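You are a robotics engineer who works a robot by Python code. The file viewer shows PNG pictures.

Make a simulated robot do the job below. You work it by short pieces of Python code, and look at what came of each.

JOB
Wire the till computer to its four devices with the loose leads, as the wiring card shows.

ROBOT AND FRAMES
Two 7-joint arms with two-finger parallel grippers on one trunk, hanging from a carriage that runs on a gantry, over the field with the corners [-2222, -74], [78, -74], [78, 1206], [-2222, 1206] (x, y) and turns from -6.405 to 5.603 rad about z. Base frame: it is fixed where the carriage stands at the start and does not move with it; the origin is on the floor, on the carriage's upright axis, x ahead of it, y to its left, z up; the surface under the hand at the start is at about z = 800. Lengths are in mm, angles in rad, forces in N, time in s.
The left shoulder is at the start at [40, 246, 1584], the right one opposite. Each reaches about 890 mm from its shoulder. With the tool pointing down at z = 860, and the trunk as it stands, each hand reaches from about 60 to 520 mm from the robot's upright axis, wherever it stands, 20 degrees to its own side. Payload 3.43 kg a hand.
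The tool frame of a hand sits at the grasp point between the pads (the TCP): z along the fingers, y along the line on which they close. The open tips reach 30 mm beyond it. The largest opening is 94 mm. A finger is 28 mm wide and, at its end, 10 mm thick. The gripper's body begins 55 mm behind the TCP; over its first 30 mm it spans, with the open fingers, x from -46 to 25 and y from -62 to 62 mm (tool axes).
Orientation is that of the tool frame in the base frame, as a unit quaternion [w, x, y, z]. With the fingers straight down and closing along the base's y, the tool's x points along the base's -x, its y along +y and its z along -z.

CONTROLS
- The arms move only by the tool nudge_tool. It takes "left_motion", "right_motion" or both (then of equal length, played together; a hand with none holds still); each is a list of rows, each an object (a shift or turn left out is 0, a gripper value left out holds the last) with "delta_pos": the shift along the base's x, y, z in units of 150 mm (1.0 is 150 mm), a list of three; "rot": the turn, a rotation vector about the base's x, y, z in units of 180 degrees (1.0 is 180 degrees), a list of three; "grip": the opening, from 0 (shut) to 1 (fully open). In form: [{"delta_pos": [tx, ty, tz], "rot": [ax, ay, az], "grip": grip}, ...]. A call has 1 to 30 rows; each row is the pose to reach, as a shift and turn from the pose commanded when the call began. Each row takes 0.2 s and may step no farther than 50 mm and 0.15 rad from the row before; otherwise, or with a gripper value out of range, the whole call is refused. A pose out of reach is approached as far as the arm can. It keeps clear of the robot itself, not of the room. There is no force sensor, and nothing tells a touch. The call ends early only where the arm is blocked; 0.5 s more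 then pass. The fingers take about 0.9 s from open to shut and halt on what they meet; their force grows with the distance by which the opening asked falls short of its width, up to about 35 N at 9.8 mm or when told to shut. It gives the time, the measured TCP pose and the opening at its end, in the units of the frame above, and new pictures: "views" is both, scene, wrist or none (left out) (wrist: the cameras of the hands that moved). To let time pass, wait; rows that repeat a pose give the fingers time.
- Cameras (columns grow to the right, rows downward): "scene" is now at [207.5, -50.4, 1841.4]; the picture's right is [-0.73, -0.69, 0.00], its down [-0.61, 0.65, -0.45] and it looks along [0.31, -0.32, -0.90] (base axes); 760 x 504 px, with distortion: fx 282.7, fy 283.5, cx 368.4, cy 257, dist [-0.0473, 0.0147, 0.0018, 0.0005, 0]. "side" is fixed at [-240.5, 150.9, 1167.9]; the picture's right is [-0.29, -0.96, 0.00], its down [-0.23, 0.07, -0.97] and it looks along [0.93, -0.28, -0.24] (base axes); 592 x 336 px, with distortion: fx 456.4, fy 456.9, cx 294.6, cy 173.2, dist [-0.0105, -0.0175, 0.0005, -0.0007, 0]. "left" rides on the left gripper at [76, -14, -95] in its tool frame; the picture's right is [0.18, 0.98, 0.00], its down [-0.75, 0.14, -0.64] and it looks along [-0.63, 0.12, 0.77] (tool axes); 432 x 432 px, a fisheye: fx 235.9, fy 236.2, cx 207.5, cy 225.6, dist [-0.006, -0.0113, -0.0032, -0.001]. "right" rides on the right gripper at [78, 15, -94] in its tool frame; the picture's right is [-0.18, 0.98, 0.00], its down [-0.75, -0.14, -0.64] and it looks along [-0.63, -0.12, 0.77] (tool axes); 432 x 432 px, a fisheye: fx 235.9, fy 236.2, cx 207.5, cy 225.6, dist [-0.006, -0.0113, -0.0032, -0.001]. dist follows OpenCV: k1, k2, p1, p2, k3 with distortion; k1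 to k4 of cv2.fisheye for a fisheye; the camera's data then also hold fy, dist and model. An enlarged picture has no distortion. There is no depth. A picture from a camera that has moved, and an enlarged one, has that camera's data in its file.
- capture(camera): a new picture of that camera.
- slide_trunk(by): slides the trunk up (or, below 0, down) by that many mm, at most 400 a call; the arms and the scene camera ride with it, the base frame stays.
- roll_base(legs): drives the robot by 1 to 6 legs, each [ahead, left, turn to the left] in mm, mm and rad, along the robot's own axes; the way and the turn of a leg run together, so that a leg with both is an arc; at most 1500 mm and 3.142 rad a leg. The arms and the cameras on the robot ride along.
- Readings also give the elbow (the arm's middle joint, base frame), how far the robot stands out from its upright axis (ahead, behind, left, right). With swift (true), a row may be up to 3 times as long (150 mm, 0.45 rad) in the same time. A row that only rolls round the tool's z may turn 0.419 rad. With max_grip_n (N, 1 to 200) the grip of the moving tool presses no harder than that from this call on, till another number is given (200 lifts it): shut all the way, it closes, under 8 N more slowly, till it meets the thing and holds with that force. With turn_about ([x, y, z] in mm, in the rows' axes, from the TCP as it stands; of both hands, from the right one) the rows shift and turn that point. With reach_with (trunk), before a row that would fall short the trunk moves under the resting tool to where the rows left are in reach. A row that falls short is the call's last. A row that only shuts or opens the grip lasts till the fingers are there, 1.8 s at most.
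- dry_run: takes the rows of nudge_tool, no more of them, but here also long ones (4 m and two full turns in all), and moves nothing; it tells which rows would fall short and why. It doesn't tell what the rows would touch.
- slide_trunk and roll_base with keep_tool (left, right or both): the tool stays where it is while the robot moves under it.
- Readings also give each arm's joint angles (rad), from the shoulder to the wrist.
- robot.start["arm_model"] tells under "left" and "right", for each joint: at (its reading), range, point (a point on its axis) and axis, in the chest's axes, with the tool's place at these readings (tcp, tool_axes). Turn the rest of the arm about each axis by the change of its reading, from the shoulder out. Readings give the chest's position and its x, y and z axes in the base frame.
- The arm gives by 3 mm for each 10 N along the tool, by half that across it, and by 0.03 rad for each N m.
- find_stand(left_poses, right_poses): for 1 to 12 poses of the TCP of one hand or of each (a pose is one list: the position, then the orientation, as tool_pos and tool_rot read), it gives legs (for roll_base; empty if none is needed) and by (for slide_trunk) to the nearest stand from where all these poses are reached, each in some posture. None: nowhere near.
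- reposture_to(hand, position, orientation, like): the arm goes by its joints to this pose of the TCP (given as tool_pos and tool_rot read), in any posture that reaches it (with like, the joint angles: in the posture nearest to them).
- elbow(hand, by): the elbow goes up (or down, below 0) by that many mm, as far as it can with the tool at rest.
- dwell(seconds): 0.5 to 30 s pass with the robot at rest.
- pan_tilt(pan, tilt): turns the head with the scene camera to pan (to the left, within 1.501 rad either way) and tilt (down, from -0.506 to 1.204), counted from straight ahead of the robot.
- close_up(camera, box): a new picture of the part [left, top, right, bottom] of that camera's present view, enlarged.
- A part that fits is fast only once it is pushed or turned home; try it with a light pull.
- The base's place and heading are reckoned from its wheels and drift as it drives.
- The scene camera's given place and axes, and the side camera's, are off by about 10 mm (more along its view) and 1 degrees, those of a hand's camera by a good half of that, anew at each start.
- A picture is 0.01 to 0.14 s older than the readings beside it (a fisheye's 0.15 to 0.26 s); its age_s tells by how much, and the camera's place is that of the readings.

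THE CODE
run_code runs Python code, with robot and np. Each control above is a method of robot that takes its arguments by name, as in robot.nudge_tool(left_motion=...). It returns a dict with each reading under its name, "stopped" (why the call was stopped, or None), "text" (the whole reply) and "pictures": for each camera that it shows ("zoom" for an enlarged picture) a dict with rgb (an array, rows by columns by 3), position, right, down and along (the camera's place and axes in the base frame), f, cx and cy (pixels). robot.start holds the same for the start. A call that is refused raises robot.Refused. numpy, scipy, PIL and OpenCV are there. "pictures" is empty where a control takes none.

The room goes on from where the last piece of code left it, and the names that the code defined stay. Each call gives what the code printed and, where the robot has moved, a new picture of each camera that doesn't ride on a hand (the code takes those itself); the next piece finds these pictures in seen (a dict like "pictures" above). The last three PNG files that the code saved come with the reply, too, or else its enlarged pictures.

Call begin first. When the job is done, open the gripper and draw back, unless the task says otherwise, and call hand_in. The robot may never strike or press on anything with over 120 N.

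Request:
begin()

```text
The code runs in /workdir/runs/start0.
time: 0.0
left_tool_pos: [598.4, 123.7, 1176.1]
left_tool_rot: [0.0, 0.001, 1.0, 0.0]
left_opening: 93.7
left_joint angles: [0.572, -0.119, -0.176, 1.201, -0.016, -1.785, 0.227]
left_elbow: [249.5, 200.3, 1317.3]
right_tool_pos: [465.8, -311.4, 1095.3]
right_tool_rot: [0.0, 0.0, 1.0, 0.0]
right_opening: 93.7
right_joint angles: [0.113, 0.019, 0.147, 1.635, 0.017, -1.751, -0.164]
right_elbow: [109.0, -260.7, 1251.6]
trunk travel left (down, up): [-737.0, 44.0]
robot x, y, heading: [-2.9, 1.0, 0.003]
stands out: [646.0, 94.0, 310.0, 374.0]
chest position: [-0.6, 0.7, 1584.1]
chest axes: [[1.0, 0.0, 0.0], [0.0, 1.0, 0.0], [0.0, 0.0, 1.0]]
head pan, tilt: [-0.815, 1.108]
at 0 s; pictures: scene, side
```

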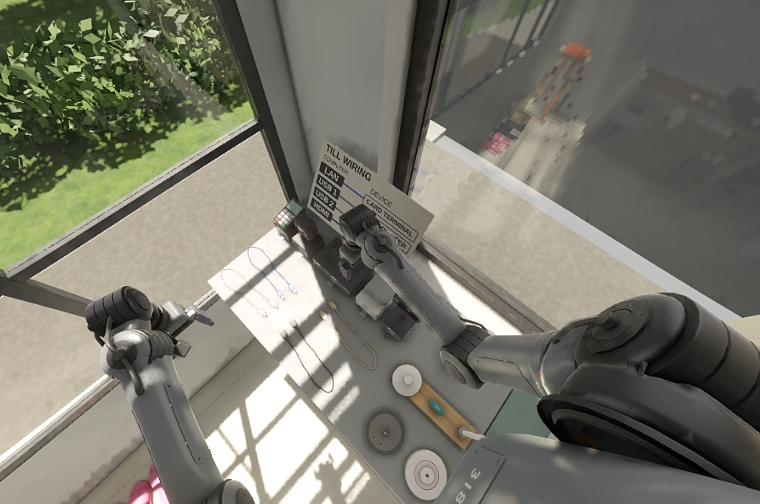

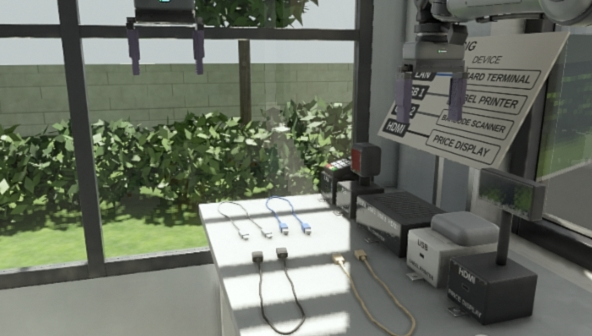

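```python
import numpy as np, cv2
from PIL import Image
print(robot.start.keys())
print(robot.start['arm_model'])
def save(p,name,scale=1):
    im=Image.fromarray(p['rgb'])
    if scale!=1: im=im.resize((int(im.width*scale),int(im.height*scale)),Image.LANCZOS)
    im.save(name)
r=robot.close_up(camera='scene',box=[290,130,450,270]); save(r['pictures']['zoom'],'a.png')
print({k:v for k,v in r['pictures']['zoom'].items() if k!='rgb'}, r['pictures']['zoom']['rgb'].shape)
r=robot.close_up(camera='side',box=[300,120,560,336]); save(r['pictures']['zoom'],'b.png')
r=robot.close_up(camera='scene',box=[200,190,440,410]); save(r['pictures']['zoom'],'c.png')
print(r['text'])
```

```text
dict_keys(['stopped', 'text', 'time', 'left_tool_pos', 'left_tool_rot', 'left_opening', 'left_joint angles', 'left_elbow', 'right_tool_pos', 'right_tool_rot', 'right_opening', 'right_joint angles', 'right_elbow', 'trunk travel left (down, up)', 'robot x, y, heading', 'stands out', 'chest position', 'chest axes', 'head pan, tilt', 'pictures', 'arm_model'])
{'left': {'at': [0.57317, -0.11868, -0.17541, 1.20061, -0.01536, -1.7846, 0.22654], 'range': [[-1.15192, 2.96706], [-0.40143, 2.56563], [-2.56563, 2.56563], [0.03491, 2.51327], [-1.46608, 1.46608], [-2.00713, 2.00713], [-3.00197, 3.00197]], 'point': [[40.0, 173.2, 0.0], [40.0, 246.2, 0.0], [94.7, 234.2, -84.8], [248.0, 200.7, -265.4], [524.9, 141.3, -235.9], [599.3, 124.2, -219.3], [599.3, 124.2, -274.3]], 'axis': [[0.0, -1.0, 0.0], [0.8402, 0.0, 0.5423], [-0.5385, 0.1183, 0.8343], [-0.2098, -0.9777, 0.0032], [-0.2068, 0.0476, 0.9772], [-0.2245, -0.9745, 0.0], [0.0, 0.0, 1.0]], 'slides': [False, False, False, False, False, False, False], 'tcp': [599.3, 124.2, -409.3], 'tool_axes': [[-1.0, -0.0001, 0.0], [-0.0001, 1.0, 0.0], [0.0, 0.0, -1.0]]}, 'right':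 {'at': [0.11345, 0.0199, 0.14643, 1.63485, 0.01728, -1.74987, -0.16476], 'range': [[-1.15192, 2.96706], [-0.40143, 2.56563], [-2.56563, 2.56563], [0.03491, 2.51327], [-1.46608, 1.46608], [-2.00713, 2.00713], [-3.00197, 3.00197]], 'point': [[40.0, -173.2, 0.0], [40.0, -246.2, 0.0], [51.5, -248.2, -100.9], [109.1, -257.5, -332.9], [390.1, -299.3, -313.3], [465.9, -311.9, -299.4], [465.9, -311.9, -354.4]], 'axis': [[0.0, -1.0, 0.0], [-0.9936, 0.0, -0.1132], [0.1131, -0.0199, -0.9934], [-0.1472, -0.9891, 0.0031], [0.1758, -0.0292, -0.984], [-0.164, -0.9865, 0.0], [0.0, 0.0, -1.0]], 'slides': [False, False, False, False, False, False, False], 'tcp': [465.9, -311.9, -489.4], 'tool_axes': [[-1.0, 0.0, 0.0], [0.0, 1.0, 0.0], [0.0, 0.0, -1.0]]}}
{'position': array([ 207.5,  -50.4, 1841.4]), 'right': array([-0.7275, -0.6861,  0.    ]), 'down': array([-0.6141,  0.6511, -0.446 ]), 'along': array([ 0.306 , -0.3245, -0.895 ]), 'f': 1008.0, 'cx': 374.2, 'cy': 458.3, 'age_s': 0.11} (505, 760, 3)
2.25 times; it has an f, cx and cy of its own
at 0 s; pictures: a.png, b.png, c.png
```

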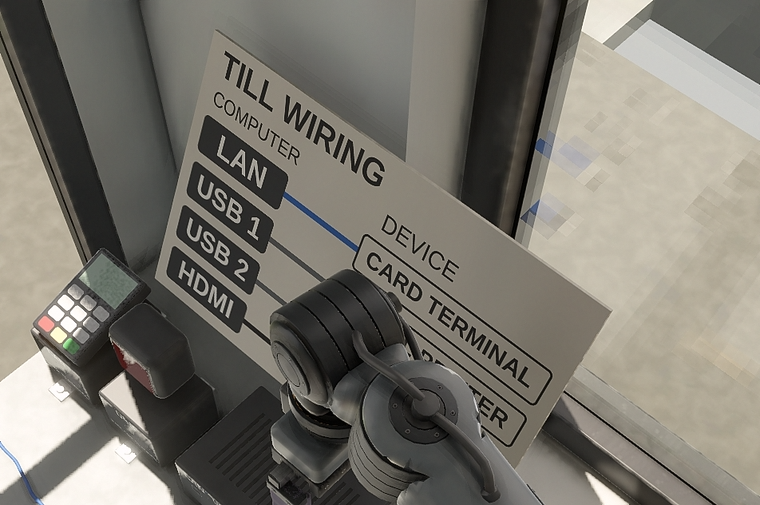

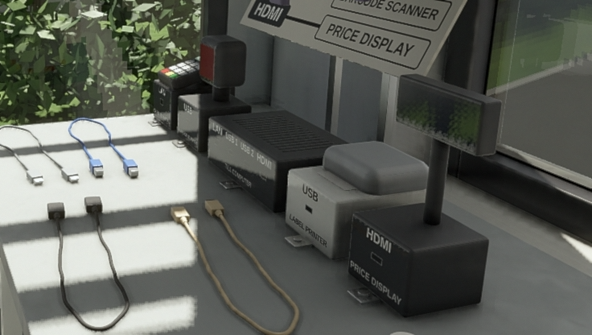

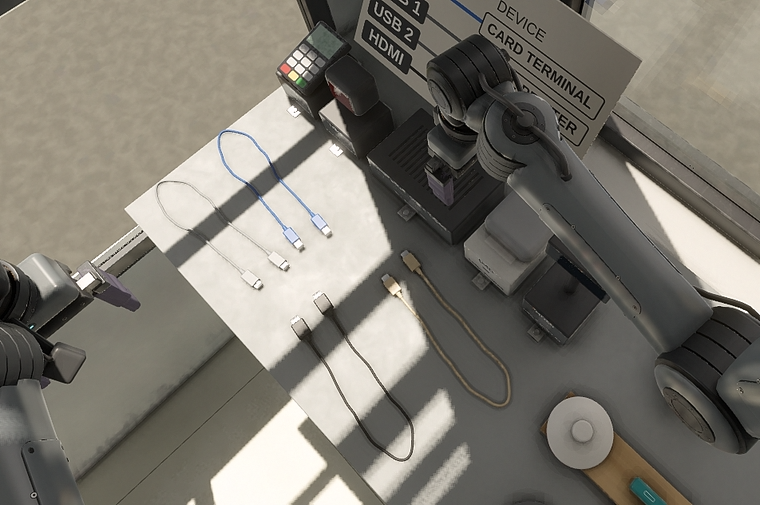

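```python
from scipy.spatial.transform import Rotation as Rot
def camR(p): return np.array([p['right'],p['down'],p['along']]).T  # cam->base
def ray(p,u,v):
    fx=p['f']; fy=p.get('fy',fx)
    K=np.array([[fx,0,p['cx']],[0,fy,p['cy']],[0,0,1.]])
    pt=np.array([[[u,v]]],float)
    d=p.get('dist')
    if d is None: x=np.array([(u-p['cx'])/fx,(v-p['cy'])/fy])
    elif len(d)==4: x=cv2.fisheye.undistortPoints(pt,K,np.array(d,float))[0,0]
    else: x=cv2.undistortPoints(pt,K,np.array(d,float))[0,0]
    w=camR(p)@np.array([x[0],x[1],1.]); return np.array(p['position'],float), w/np.linalg.norm(w)
def onplane(p,u,v,z=800,ax=2):
    o,d=ray(p,u,v); return o+d*(z-o[ax])/d[ax]
def proj(p,X):
    X=np.atleast_2d(np.array(X,float)); c=(X-p['position'])@camR(p)
    fx=p['f']; fy=p.get('fy',fx)
    K=np.array([[fx,0,p['cx']],[0,fy,p['cy']],[0,0,1.]]); d=p.get('dist')
    if d is None: return np.c_[fx*c[:,0]/c[:,2]+p['cx'],fy*c[:,1]/c[:,2]+p['cy']]
    if len(d)==4: return cv2.fisheye.projectPoints(c[None],np.zeros(3),np.zeros(3),K,np.array(d,float))[0][0]
    return cv2.projectPoints(c,np.zeros(3),np.zeros(3),K,np.array(d,float))[0][:,0]
def tri(obs):
    A=np.zeros((3,3));b=np.zeros(3)
    rs=[ray(*o) for o in obs]
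    for o,d in rs:
        M=np.eye(3)-np.outer(d,d);A+=M;b+=M@o
    X=np.linalg.solve(A,b)
    return X,[round(float(np.linalg.norm(np.cross(X-o,d))),2) for o,d in rs]
np.set_printoptions(precision=3,suppress=True)
z=r['pictures']['zoom']
for n,uv in dict(corner=(125,209),edge2=(385,503),backcorner=(283,88),grey1=(253,281),grey2=(278,261),blue1=(293,238),blue2=(321,225),blk1=(301,328),blk2=(323,303),be1=(391,285),be2=(411,262),blkloop=(400,460),beloop=(503,405),greyloop=(162,183),blueloop=(224,132),tab1=(293,110),tab2=(336,150),tab3=(406,213),tab4=(480,281),tab5=(536,333)).items():
    print(n,onplane(z,*uv))
for c in ['left','right']:
    p=robot.capture(camera=c)['pictures'][c]; save(p,c+'.png',2)
    print({k:v for k,v in p.items() if k!='rgb'})
r=robot.close_up(camera='side',box=[360,20,580,180]); save(r['pictures']['zoom'],'b.png')
```

```text
corner [957.755  92.926 800.   ]
edge2 [291.24   85.733 800.   ]
backcorner [ 954.361 -253.653  800.   ]
grey1 [690.895  17.49  800.   ]
grey2 [687.917 -32.434 800.   ]
blue1 [701.545 -75.476 800.   ]
blue2 [ 684.855 -123.653  800.   ]
blk1 [572.603  11.54  800.   ]
blk2 [577.935 -38.74  800.   ]
be1 [ 518.966 -135.392  800.   ]
be2 [ 523.42  -185.181  800.   ]
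blkloop [316.368  32.956 800.   ]
beloop [ 257.396 -126.748  800.   ]
greyloop [953.112  20.13  800.   ]
blueloop [ 957.763 -117.92   800.   ]
tab1 [ 901.677 -235.895  800.   ]
tab2 [ 777.437 -236.409  800.   ]
tab3 [ 593.952 -239.885  800.   ]
tab4 [ 416.263 -241.512  800.   ]
tab5 [ 292.269 -242.007  800.   ]
{'position': array([ 522.7,  110.1, 1269.6]), 'right': array([-0.185,  0.983,  0.001]), 'down': array([0.754, 0.141, 0.642]), 'along': array([ 0.631,  0.119, -0.767]), 'f': 235.9, 'cx': 207.5, 'cy': 225.6, 'fy': 236.2, 'dist': array([-0.006, -0.011, -0.003, -0.001]), 'model': 'fisheye', 'age_s': 0.183}
{'position': array([ 389. , -297.6, 1188.8]), 'right': array([0.183, 0.983, 0.002]), 'down': array([ 0.755, -0.142,  0.64 ]), 'along': array([ 0.63 , -0.116, -0.768]), 'f': 235.9, 'cx': 207.5, 'cy': 225.6, 'fy': 236.2, 'dist': array([-0.006, -0.011, -0.003, -0.001]), 'model': 'fisheye', 'age_s': 0.245}
at 0 s; pictures: left.png, right.png, b.png
```

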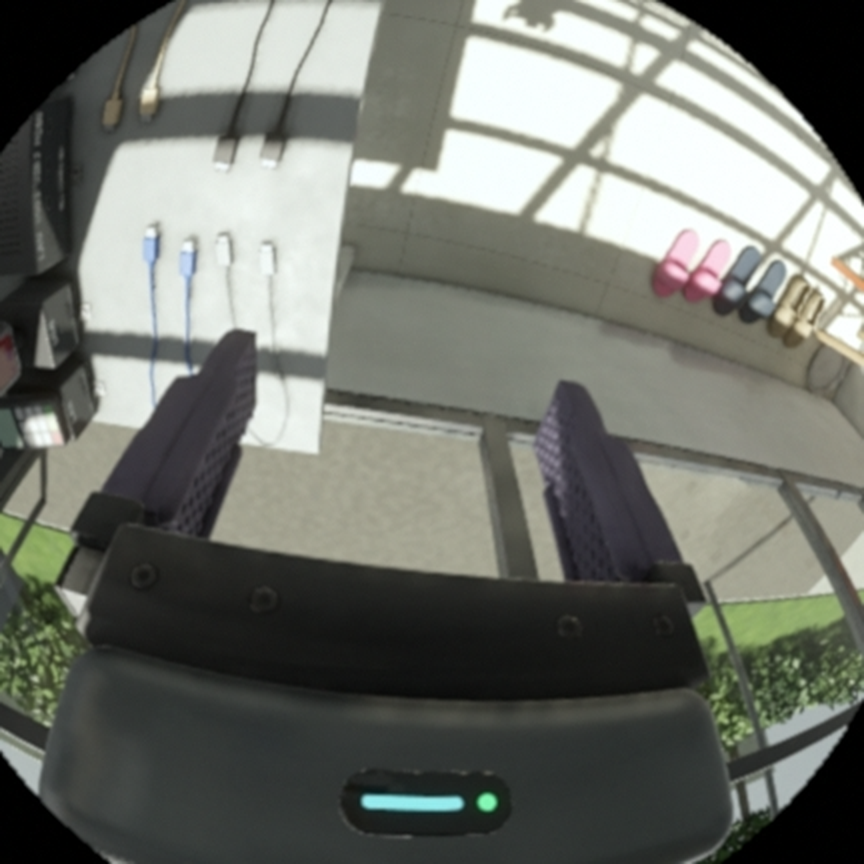

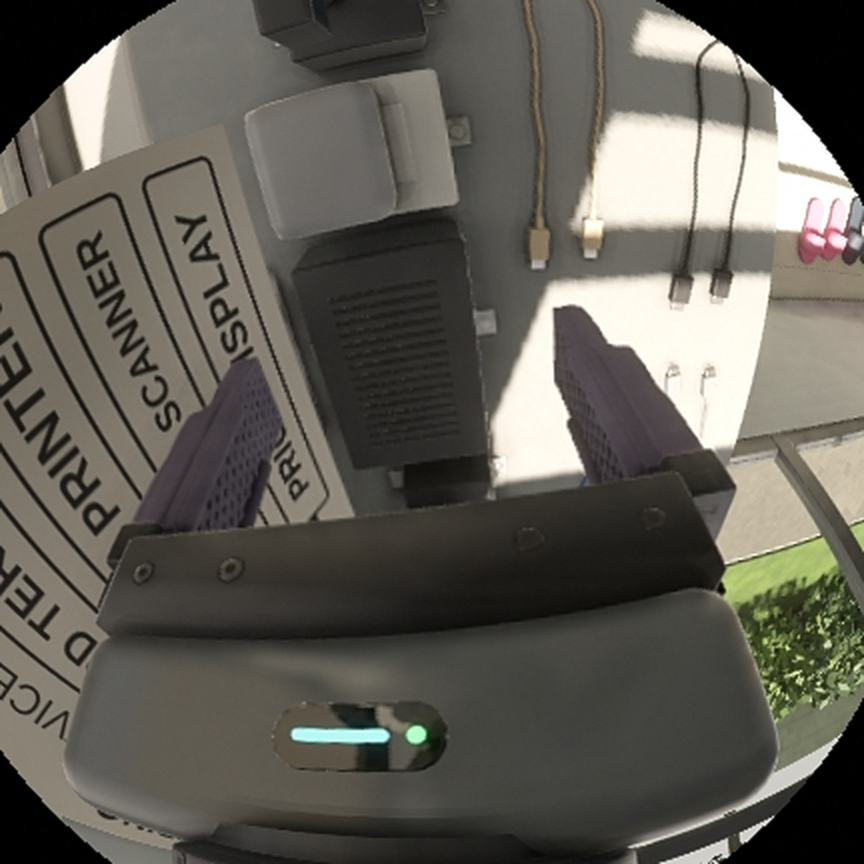

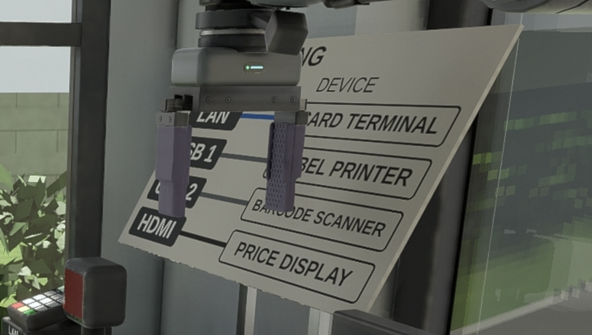

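```python
r=robot.pan_tilt(pan=-1.5,tilt=1.0); save(r['pictures']['scene'],'a.png',1.3)
r=robot.pan_tilt(pan=0.3,tilt=0.5); save(r['pictures']['scene'],'b.png',1.3)
r=robot.pan_tilt(pan=-0.3,tilt=1.2); save(r['pictures']['scene'],'c.png',1.3)
print(r['text'])
```

```text
time: 5.1
left_tool_pos: [598.4, 123.7, 1176.1]
left_tool_rot: [0.0, 0.001, 1.0, 0.0]
left_opening: 93.7
left_joint angles: [0.572, -0.119, -0.176, 1.201, -0.016, -1.785, 0.227]
left_elbow: [249.5, 200.3, 1317.3]
right_tool_pos: [465.8, -311.4, 1095.3]
right_tool_rot: [0.0, 0.0, 1.0, 0.0]
right_opening: 93.7
right_joint angles: [0.113, 0.019, 0.147, 1.635, 0.017, -1.751, -0.164]
right_elbow: [109.0, -260.7, 1251.6]
trunk travel left (down, up): [-737.0, 44.0]
robot x, y, heading: [-2.9, 1.0, 0.003]
stands out: [646.0, 94.0, 310.0, 374.0]
chest position: [-0.6, 0.7, 1584.1]
chest axes: [[1.0, 0.0, 0.0], [0.0, 1.0, 0.0], [0.0, 0.0, 1.0]]
head pan, tilt: [-0.302, 1.199]
at 5 s; pictures: scene, side, a.png, b.png, c.png
```

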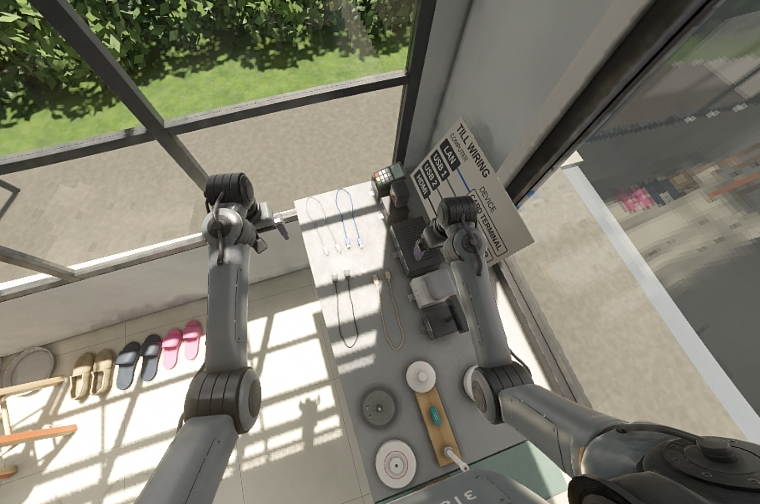

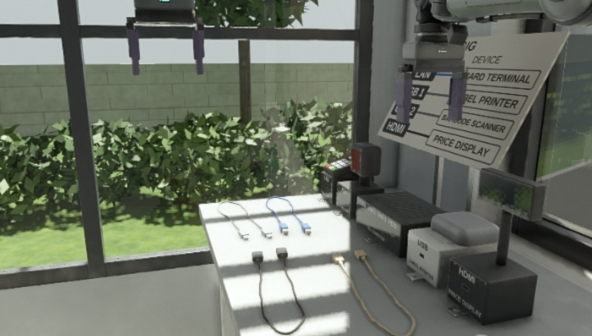

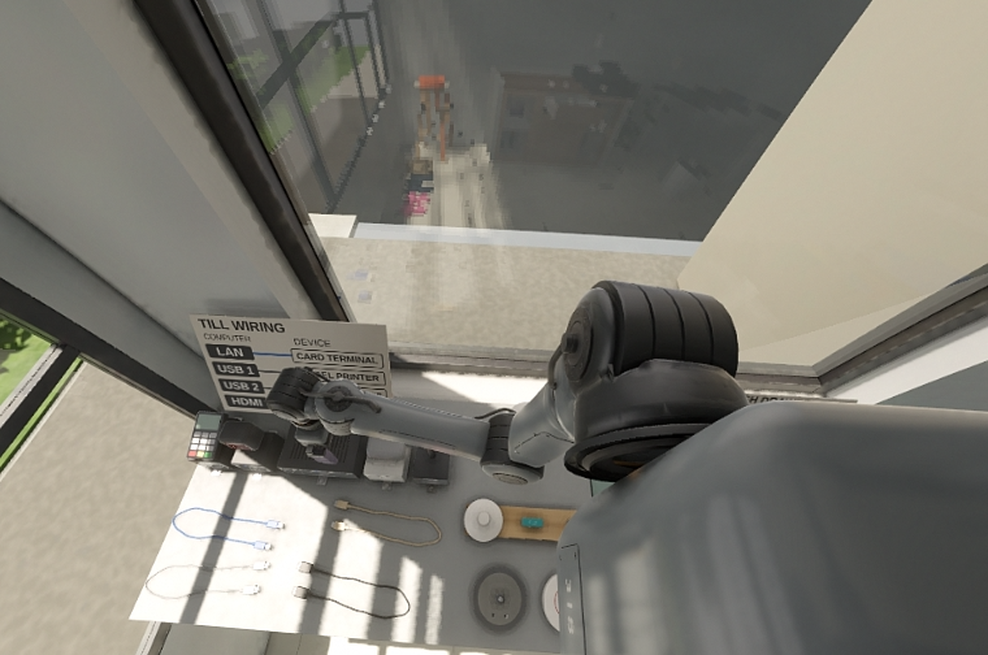

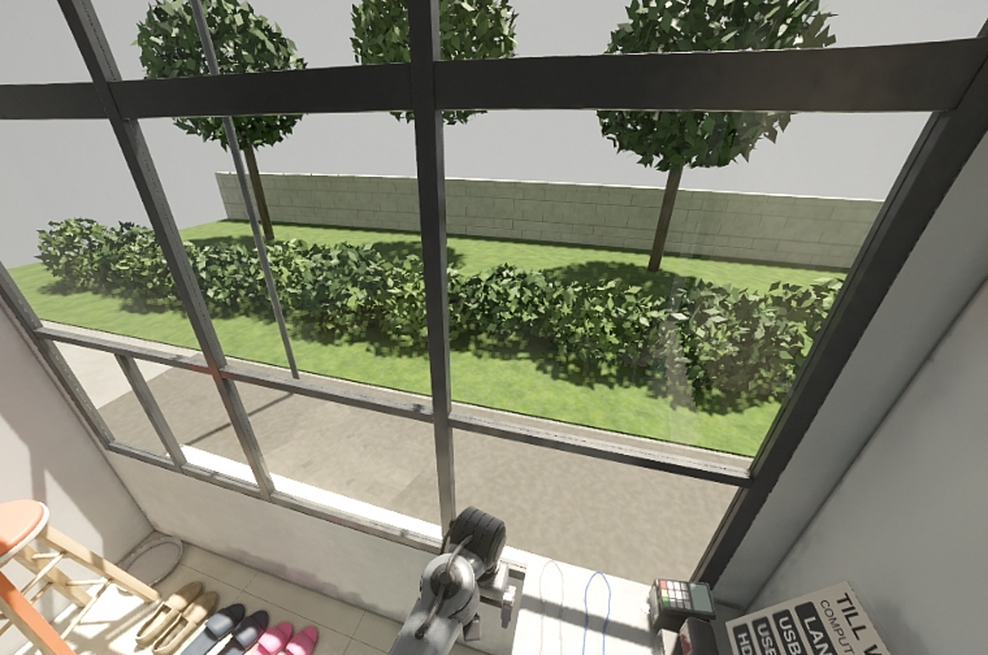

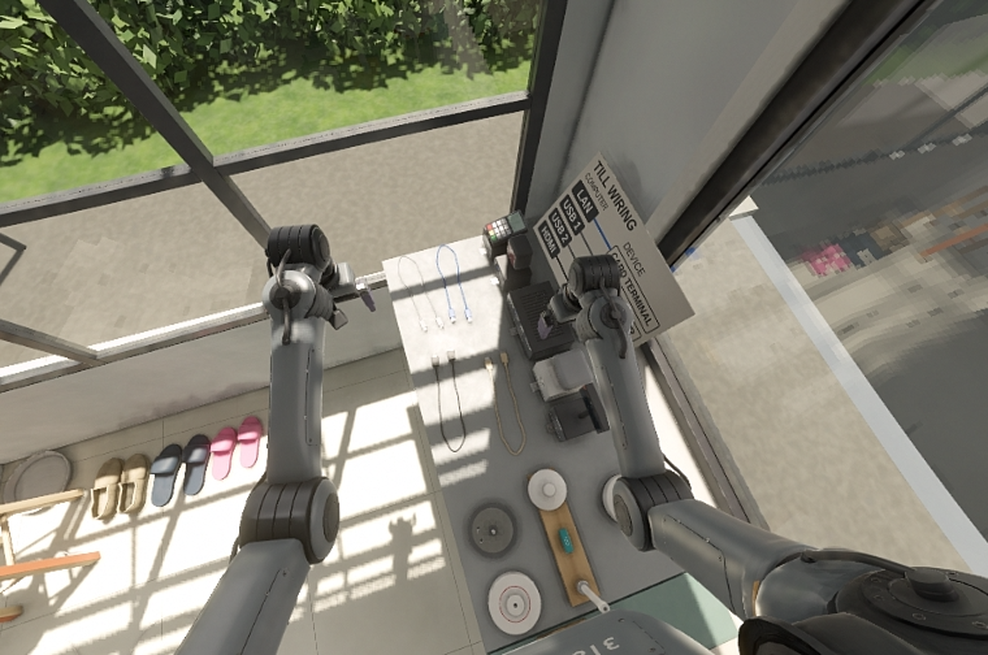

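```python
def q2R(q): return Rot.from_quat([q[1],q[2],q[3],q[0]]).as_matrix()
def R2q(R):
    q=Rot.from_matrix(R).as_quat(); return [float(q[3]),float(q[0]),float(q[1]),float(q[2])]
def Rz(a): return Rot.from_euler('z',a,degrees=True).as_matrix()
def Ry(a): return Rot.from_euler('y',a,degrees=True).as_matrix()
def Rx(a): return Rot.from_euler('x',a,degrees=True).as_matrix()
R0=np.diag([-1.,1,-1])
def ori(yaw,tilt=0,roll=0):
    # tool -x heads to yaw; tilt>0: fingers lean forward (tips toward heading)
    return Rz(yaw)@Rx(roll)@Ry(-tilt)@R0
S={'r':r}
def upd(r):
    if 'left_tool_pos' in r: S['r']=r
    if r.get('stopped'): print('STOPPED:',r['stopped'])
    return r
def pose(h): 
    r=S['r']; return np.array(r[h+'_tool_pos'],float),q2R(r[h+'_tool_rot'])
def ang(R):
    e=Rot.from_matrix(R@R0.T).as_euler('ZXY',degrees=True); return np.array([e[0],-e[2],e[1]])
def st(h):
    r=S['r'];p,R=pose(h)
    print(h,'t',r['time'],'pos',p,'yaw,tilt,roll',ang(R).round(2),'open',r[h+'_opening'],'q',r[h+'_joint angles'],'elb',r[h+'_elbow'],'chest',r['chest position'],'base',r['robot x, y, heading'])
def mkrows(h,wps,step=40,astep=0.13,grip=None):
    p0,Rr=pose(h); rows=[]; pa,Ra=p0,Rr
    for p,R in wps:
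        p=pa if p is None else np.array(p,float); R=Ra if R is None else R
        rv=Rot.from_matrix(R@Ra.T).as_rotvec()
        n=max(1,int(np.ceil(max(np.linalg.norm(p-pa)/step,np.linalg.norm(rv)/astep))))
        for i in range(1,n+1):
            pi=pa+(p-pa)*i/n; Ri=Rot.from_rotvec(rv*i/n).as_matrix()@Ra
            rows.append((pi,Ri))
        pa,Ra=p,R
    return rows
def torows(rows,p0,Rr,grip=None):
    out=[]
    for pi,Ri in rows:
        d={'delta_pos':((pi-p0)/150).tolist(),'rot':(Rot.from_matrix(Ri@Rr.T).as_rotvec()/np.pi).tolist()}
        if grip is not None: d['grip']=grip
        out.append(d)
    return out
def go(h,wps,step=40,astep=0.13,grip=None,dry=False,quiet=False,**kw):
    rows=mkrows(h,wps,step,astep); p0,Rr=pose(h)
    if dry:
        rr=mkrows(h,wps,400,0.8)
        r=robot.dry_run(**{h+'_motion':torows(rr,p0,Rr)}); print(r['text']); return r
    while rows:
        ch,rows=rows[:22],rows[22:]
        r=upd(robot.nudge_tool(**{h+'_motion':torows(ch,p0,Rr,grip)},**kw))
        p0,Rr=ch[-1]
        if r.get('stopped') or np.linalg.norm(pose(h)[0]-p0)>8:
            print('SHORT',r['text']); break
    if not quiet: st(h)
    return r
def rel(h,d=(0,0,0),rv=(0,0,0),step=10,astep=0.08,grip=None,quiet=False,**kw):
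    d=np.array(d,float); rv=np.radians(np.array(rv,float))
    n=max(1,int(np.ceil(max(np.linalg.norm(d)/step,np.linalg.norm(rv)/astep))))
    n=min(n,30)
    rows=[{'delta_pos':(d*i/n/150).tolist(),'rot':(rv*i/n/np.pi).tolist()} for i in range(1,n+1)]
    if grip is not None:
        for x in rows: x['grip']=grip
    r=upd(robot.nudge_tool(**{h+'_motion':rows},**kw))
    if not quiet: st(h)
    return r
def grip(h,mm,**kw):
    r=upd(robot.nudge_tool(**{h+'_motion':[{'grip':float(np.clip(mm/94,0,1))}]},**kw)); st(h); return r
def cap(c,name=None,scale=2):
    p=robot.capture(camera=c)['pictures'][c]
    if name: save(p,name,scale)
    return p
def zoom(c,box,name=None,scale=1):
    p=robot.close_up(camera=c,box=[float(x) for x in box])['pictures']['zoom']
    if name: save(p,name,scale)
    return p
print(ori(0,20)[:,2], ang(ori(-90,20,5)))
go('left',[((560,200,1176),ori(-80)),((520,250,1176),ori(-160,20))],dry=True)
go('right',[((480,-100,1095),ori(-45)),((500,-50,1000),ori(-90,0))],dry=True)
```

```text
[ 0.342  0.    -0.94 ] [-90.  20.   5.]
left hand would fall short: row 1, 2, 3, 4 (row 1: the arm would meet the robot's body; short by 13.0 mm and 0.209 rad; another posture of the arm reaches the last pose; with reach_with the robot looks for a place from which the rows are in reach)
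every row is in reach
at 5 s; pictures: scene, side
```

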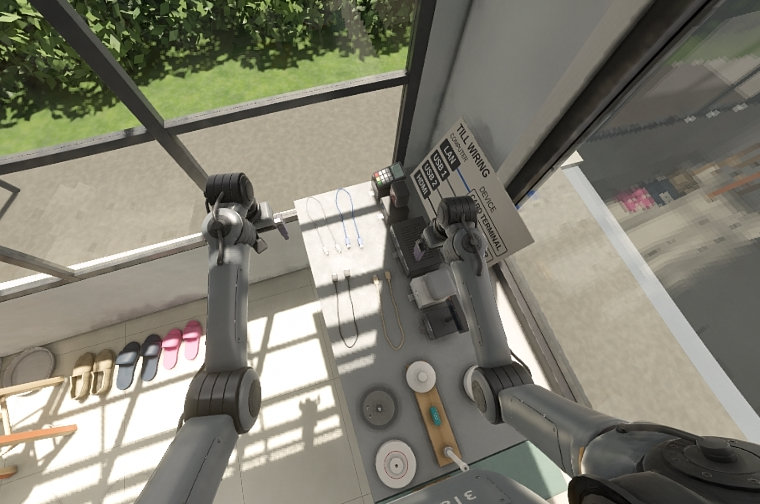

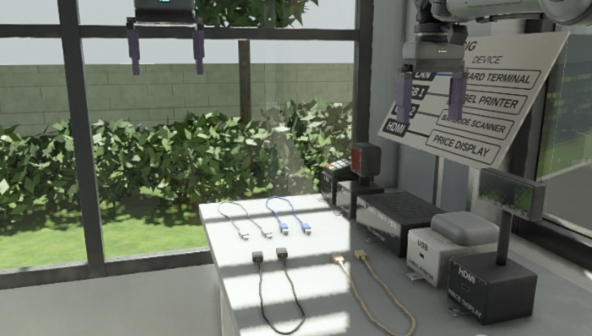

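```python
go('right',[((480,-150,1095),ori(-10)),((480,-100,1080),ori(-45)),((500,-30,980),ori(-90,10))])
p=cap('right','a.png')
r=robot.pan_tilt(pan=-0.7,tilt=0.9); upd(r)
zoom('scene',[300,150,470,290],'b.png');
```

```text
right t 9.8 pos [500.4 -30.7 979.4] yaw,tilt,roll [-89.95  10.06  -0.33] open 93.7 q [0.464, -0.223, -0.567, 0.752, 0.325, -1.351, 1.854] elb [211.7, -155.6, 1304.0] chest [-0.6, 0.6, 1584.4] base [-2.9, 1.0, 0.003]
at 11 s; pictures: scene, side, a.png, b.png
```

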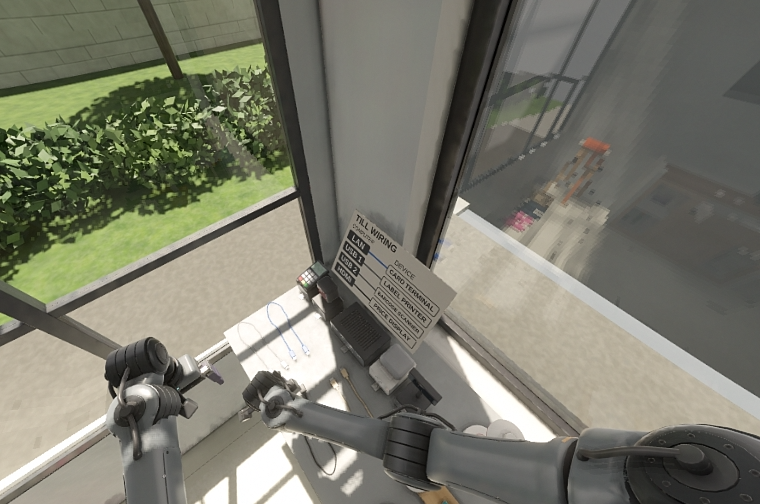

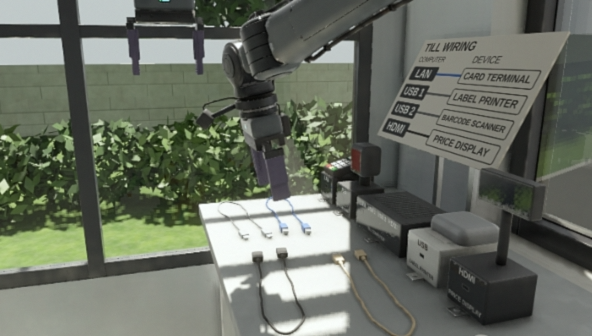

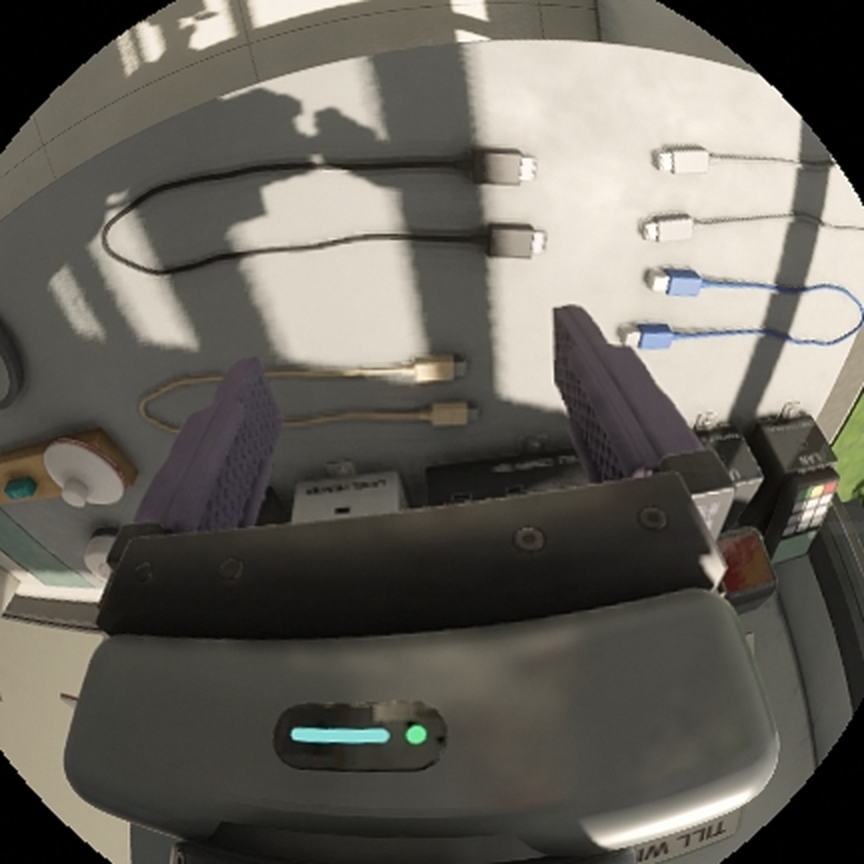

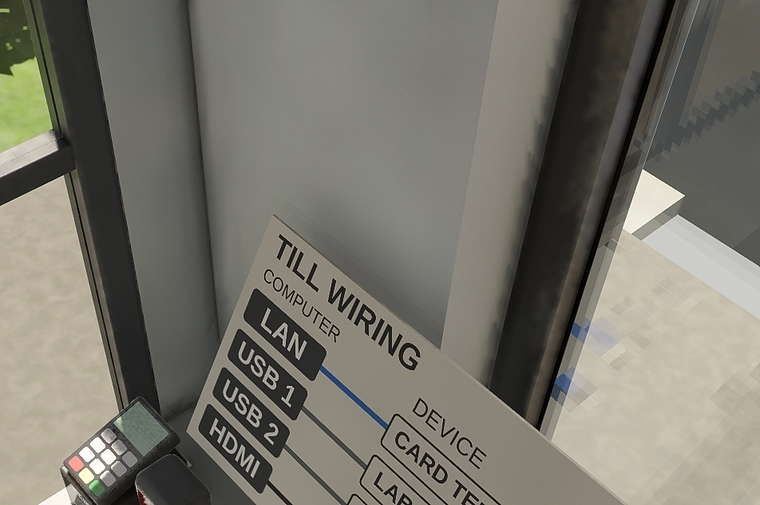

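```python
zoom('side',[370,25,580,175],'a.png',1.3)
z1=zoom('right',[222,62,294,134],'b.png',2)
z2=zoom('right',[290,62,410,182],'c.png',2)
print(z1['f'],z1['rgb'].shape,z2['f'])
```

```text
893.2 (432, 432, 3) 221.6
at 11 s; pictures: a.png, b.png, c.png
```

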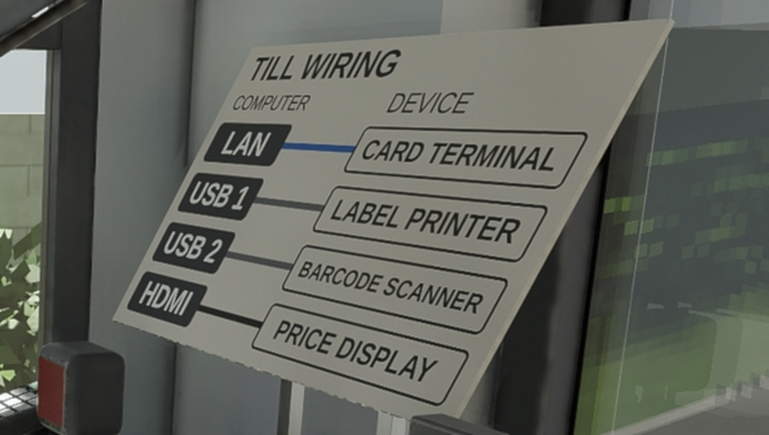

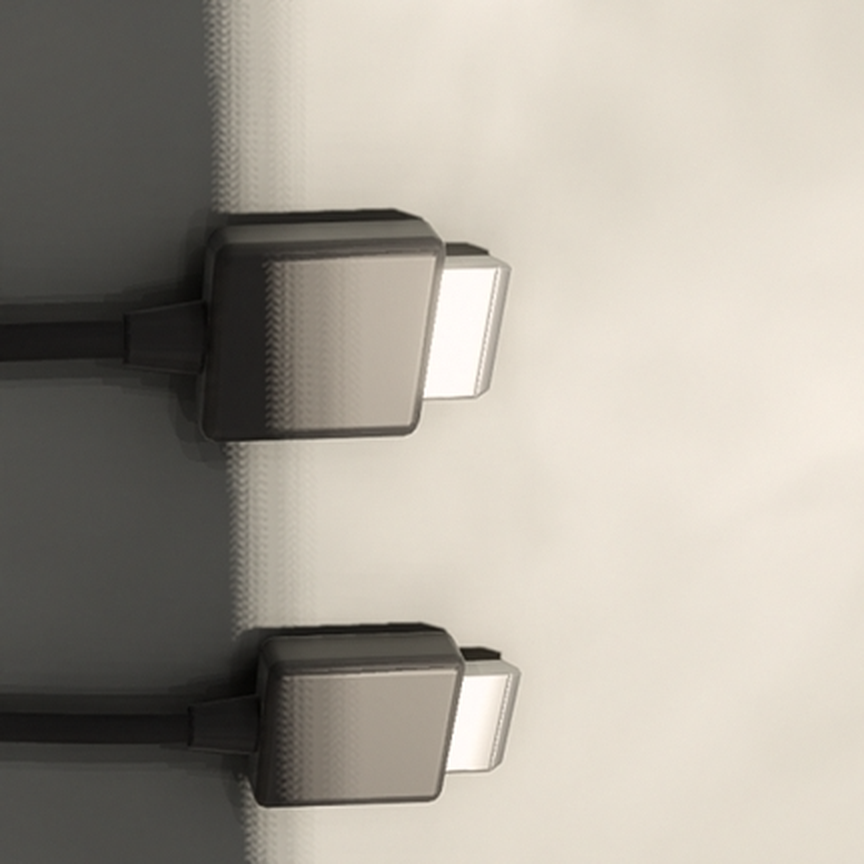

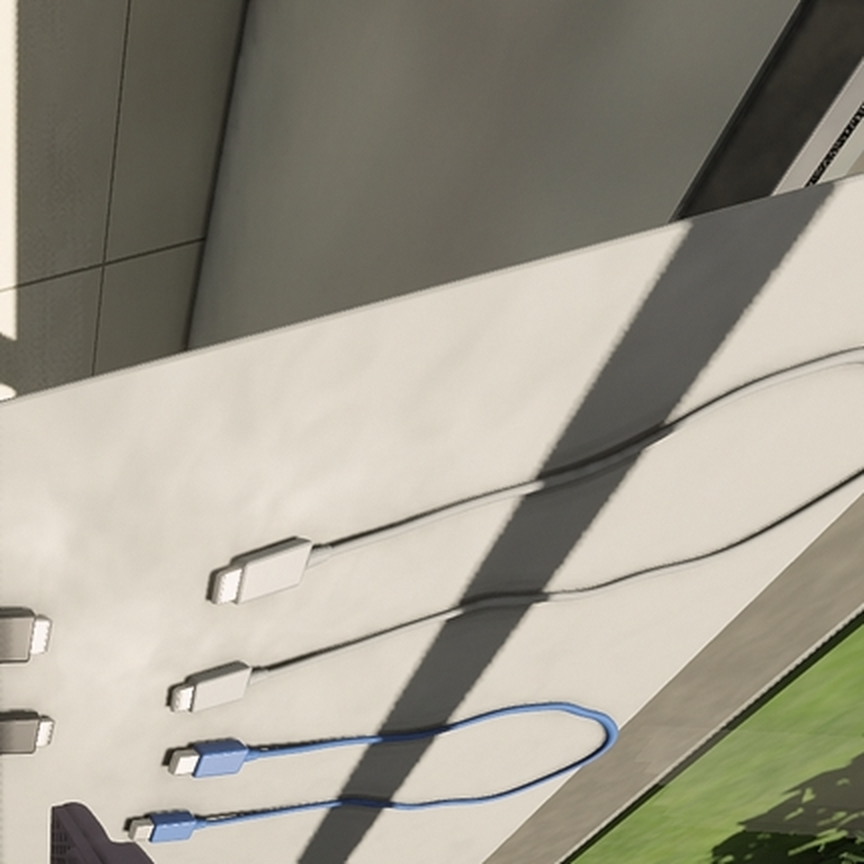

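```python
print({k:v for k,v in z1.items() if k!='rgb'})
z2=zoom('right',[320,72,358,122],'a.png',2)
z3=zoom('right',[308,130,356,178],'b.png',2)
z4=zoom('right',[195,170,250,222],'c.png',2)
print(z2['f'],z3['f'],z4['f'])
```

```text
{'position': array([ 515.7,   62.4, 1058.4]), 'right': array([ 0.984, -0.175,  0.027]), 'down': array([-0.133, -0.631,  0.764]), 'along': array([-0.117, -0.756, -0.644]), 'f': 893.2, 'cx': -24.4, 'cy': 797.9, 'age_s': 0.225}
998.1 1315.6 1611.6
at 11 s; pictures: a.png, b.png, c.png
```

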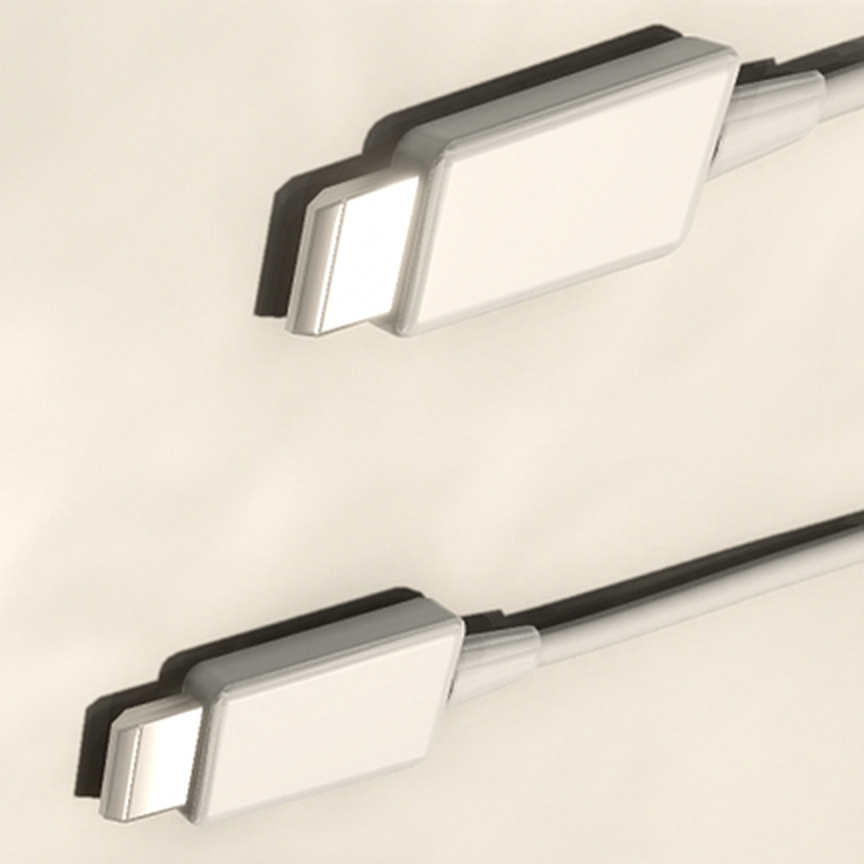

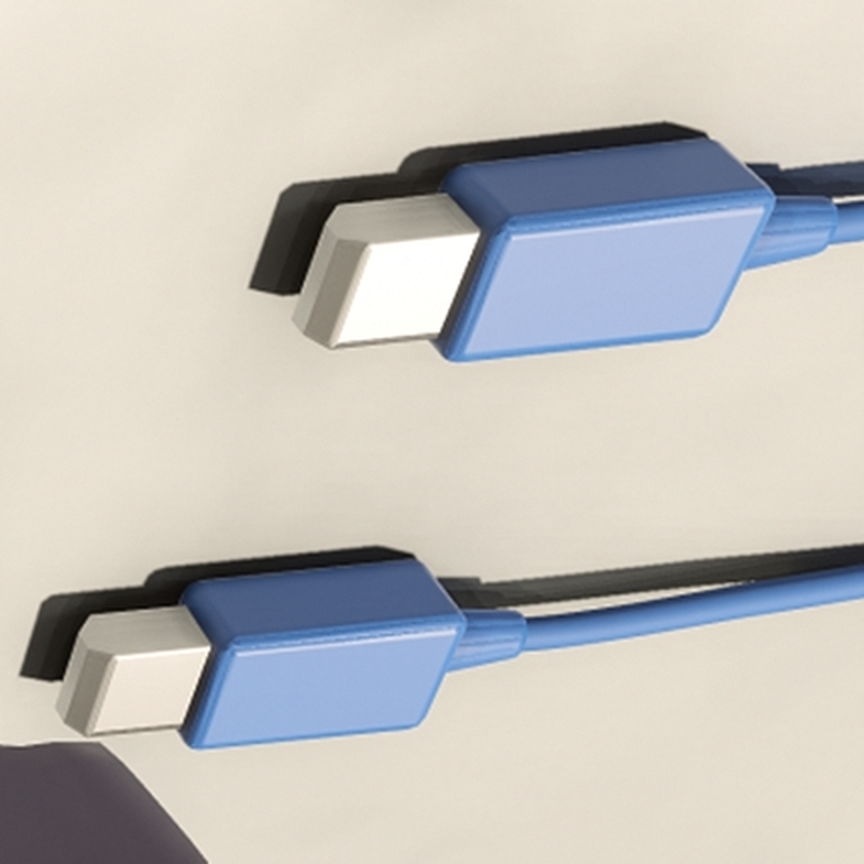

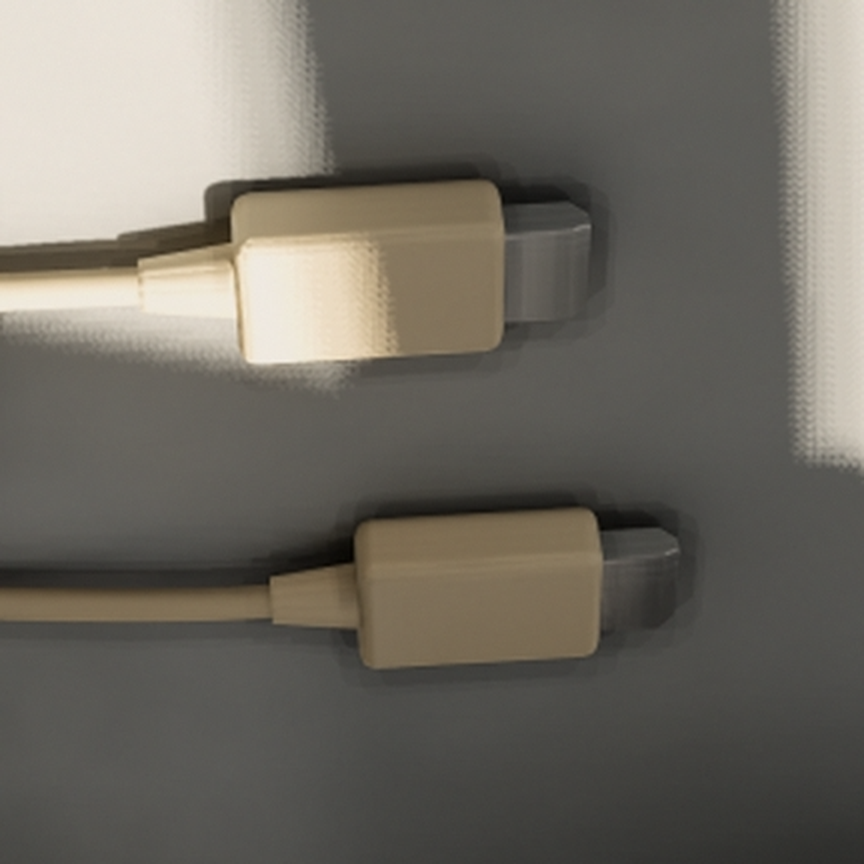

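```python
go('right',[((450,-30,1020),ori(-120,30)),((330,-60,1060),ori(-160,60))],dry=True)
go('right',[((450,-100,1020),ori(-120,30)),((350,-150,1080),ori(-130,55))],dry=True)
go('left',[((560,200,1100),ori(0)),((520,250,1050),ori(-90,0)),((400,200,1050),ori(-150,40))],dry=True)
```

```text
right hand would fall short: row 2, 3 (row 2: the arm would meet the robot's body; short by 28.0 mm and 0.175 rad; the last pose is in reach with the trunk moved by -250.0 mm; with reach_with the robot looks for a place from which the rows are in reach)
right hand would fall short: row 2 (row 2: joint 6 at its end (1 is at the shoulder); short by 90.0 mm and 0.349 rad; the last pose is in reach with the trunk moved by -150.0 mm; with reach_with the robot looks for a place from which the rows are in reach)
every row is in reach
at 11 s; pictures: scene, side
```

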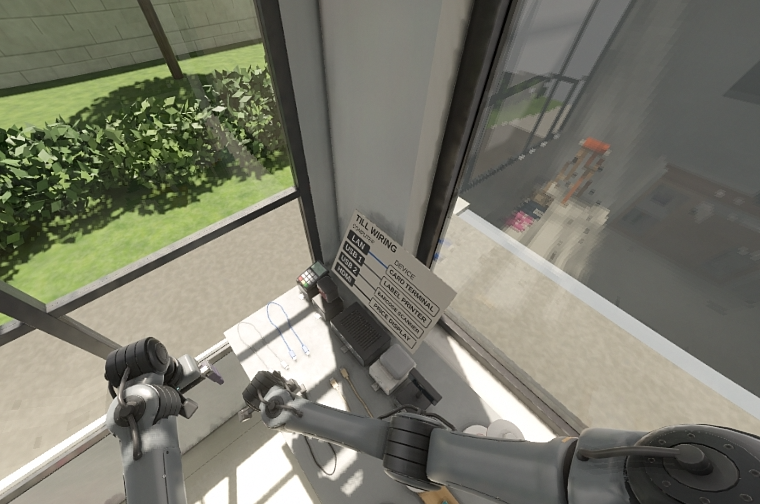

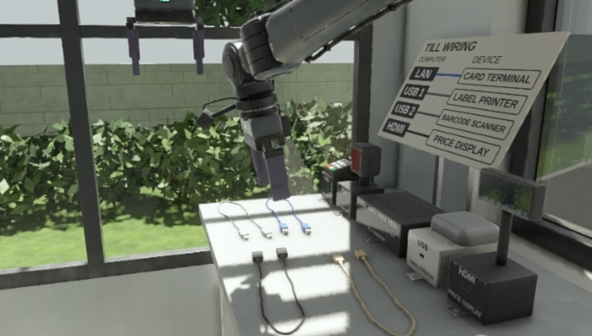

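```python
from scipy.optimize import least_squares
AM=robot.start['arm_model']
def fk(h,q,full=False):
    m=AM[h]; R=np.eye(3); t=np.zeros(3); pts=[]
    for i in range(7):
        a=np.array(m['axis'][i]);a=a/np.linalg.norm(a); p=np.array(m['point'][i])
        pts.append(R@p+t)
        Ri=Rot.from_rotvec(a*(q[i]-m['at'][i])).as_matrix()
        t=R@(p-Ri@p)+t; R=R@Ri
    P=R@np.array(m['tcp'])+t; RR=R@np.array(m['tool_axes']).T
    return (P,RR,pts) if full else (P,RR)
print(fk('right',S['r']['right_joint angles'])[0]+S['r']['chest position'],pose('right')[0])
def ik(h,P,R,base,q0,w=3):
    bx,by,hd,cz=base; Rb=Rz(hd); Pc=Rb.T@(np.array(P)-[bx,by,cz]); Rc=Rb.T@R
    lo,hi=np.array(AM[h]['range']).T; mid=(lo+hi)/2; half=(hi-lo)/2
    def f(q):
        p,r_=fk(h,q); return np.r_[p-Pc,300*Rot.from_matrix(r_@Rc.T).as_rotvec(),w*((q-mid)/half)**3]
    s=least_squares(f,np.clip(q0,lo+.03,hi-.03),bounds=(lo+.02,hi-.02),max_nfev=60)
    e=np.linalg.norm(s.fun[:6]); pts=fk(h,s.x,True)[2]
    return s.x,e,Rb@pts[3]+[bx,by,cz]
T={'pc':((600,-225,860),-90),'term':((901,-225,860),-90),'scan':((777,-225,860),-90),'prn':((416,-225,860),-90),'disp':((292,-225,860),-90),'blk':((570,10,830),0),'be':((520,-185,830),0),'grey':((692,17,830),-179),'blue':((688,-123,830),-179)}
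for base in [(78,100,45,1300),(78,250,60,1300),(78,150,60,1300),(78,0,45,1300)]:
    print(base)
    for n,(P,y) in T.items():
        q,e,el=ik('right',P,ori(y,15),base,np.array([.5,.6,0,1.2,0,-1.4,np.radians(-y)]))
        print('  ',n,round(e,1),q.round(2),el.round(0))
```

```text
[499.768 -29.906 979.393] [500.1 -30.7 979.4]
(78, 100, 45, 1300)
   pc 0.0 [-0.38  0.1   0.87  2.    0.34 -1.82  1.21] [ 247. -160.  981.]
   term 0.0 [ 0.59  0.73  0.54  0.55  0.44 -1.4   1.06] [ 559. -102. 1114.]
   scan 0.0 [ 0.02  0.46  0.78  1.4   0.28 -1.74  1.24] [ 420. -146. 1007.]
   prn 0.1 [-0.83 -0.19  0.62  2.36  1.   -1.66  0.78] [  83. -176. 1055.]
   disp 26.6 [-1.01 -0.38  0.43  2.48  1.45 -1.49  0.37] [  19. -146. 1107.]
   blk 0.0 [-0.42  0.02  0.22  2.16  0.81 -1.52 -0.21] [ 211. -134.  979.]
   be 0.1 [-0.02 -0.37  1.23  2.17  1.05 -1.59 -1.52] [217.  23. 973.]
   grey 13.2 [ 0.14  0.19  0.49  1.51  0.41 -1.99  2.98] [389. -50. 978.]
   blue 8.9 [ 0.09  0.19  0.91  1.54  0.01 -1.99  2.97] [378. -74. 975.]
(78, 250, 60, 1300)
   pc 0.0 [-0.29  0.13  1.64  1.66  0.56 -1.68  0.44] [328.  41. 982.]
   term 20.6 [-0.05  1.11  1.36  0.18  0.   -1.14  1.16] [ 587.    3. 1178.]
   scan 0.0 [-0.11  0.65  1.48  0.98  0.79 -1.47  0.34] [ 497.   24. 1050.]
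   prn 0.0 [-0.16 -0.18  1.99  1.95  0.74 -1.67 -0.09] [250. 118. 968.]
   disp 0.0 [-0.02 -0.16  2.4   1.98  0.87 -1.66 -0.62] [267. 153. 963.]
   blk 0.1 [ 0.1  -0.31  1.55  2.12  0.91 -1.6  -1.42] [265. 226. 969.]
   be 0.0 [ 0.09  0.09  2.15  1.8   0.66 -1.74 -1.77] [368. 145. 965.]
   grey 8.4 [-0.03  0.19  1.31  1.58  0.01 -1.99  2.83] [391. 112. 973.]
   blue 0.1 [-0.23  0.4   1.36  1.3   0.6  -1.96  2.18] [ 419.   28. 1006.]
(78, 150, 60, 1300)
   pc 0.0 [-0.33 -0.03  1.41  1.91  0.45 -1.75  0.79] [277. -41. 978.]
   term 0.0 [ 0.15  0.89  1.16  0.55  0.38 -1.36  0.93] [ 576.  -44. 1114.]
   scan 0.0 [-0.18  0.46  1.27  1.33  0.52 -1.67  0.83] [ 443.  -63. 1012.]
   prn 0.3 [-0.51 -0.38  1.35  2.16  1.38 -1.74 -0.08] [ 151.  -21. 1012.]
   disp 87.9 [-0.96 -0.38  0.9   2.23  1.45 -1.86  0.25] [  95. -107. 1099.]
   blk 0.1 [-0.15 -0.38  1.01  2.21  1.15 -1.5  -1.17] [207.  85. 977.]
   be 0.0 [ 0.23 -0.15  2.02  2.05  0.65 -1.7  -1.62] [323. 128. 967.]
   grey 15.4 [-0.    0.12  1.09  1.65  0.09 -1.99  2.98] [377.  40. 967.]
   blue 4.2 [-0.06  0.22  1.38  1.54  0.02 -1.99  2.75] [396.  -3. 977.]
(78, 0, 45, 1300)
   pc 0.0 [-0.4   0.17  0.58  2.07  0.32 -1.9   1.54] [ 259. -273.  985.]
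   term 0.0 [ 0.68  0.6   0.37  0.58  0.71 -1.44  0.97] [ 560. -150. 1107.]
   scan 0.0 [ 0.06  0.43  0.57  1.47  0.25 -1.81  1.47] [ 422. -224. 1001.]
   prn 0.1 [-1.    0.17  0.19  2.46  0.71 -1.68  1.65] [ 138. -378. 1096.]
   disp 16.8 [-0.99  0.9  -0.77  2.49  1.45 -1.38  2.06] [ 332. -449. 1156.]
   blk 0.0 [-0.3   0.28 -0.11  2.08  0.61 -1.59  0.39] [ 296. -258.  979.]
   be 0.3 [-0.28 -0.38  0.69  2.25  1.19 -1.46 -1.2 ] [ 158. -116.  984.]
   grey 10.3 [ 0.28  0.2   0.22  1.37  0.66 -1.99  2.98] [ 418. -114.  990.]
   blue 13.3 [ 0.1   0.18  0.61  1.55  0.29 -1.99  2.98] [ 378. -159.  974.]
at 11 s; pictures: none, as the robot has not moved
```

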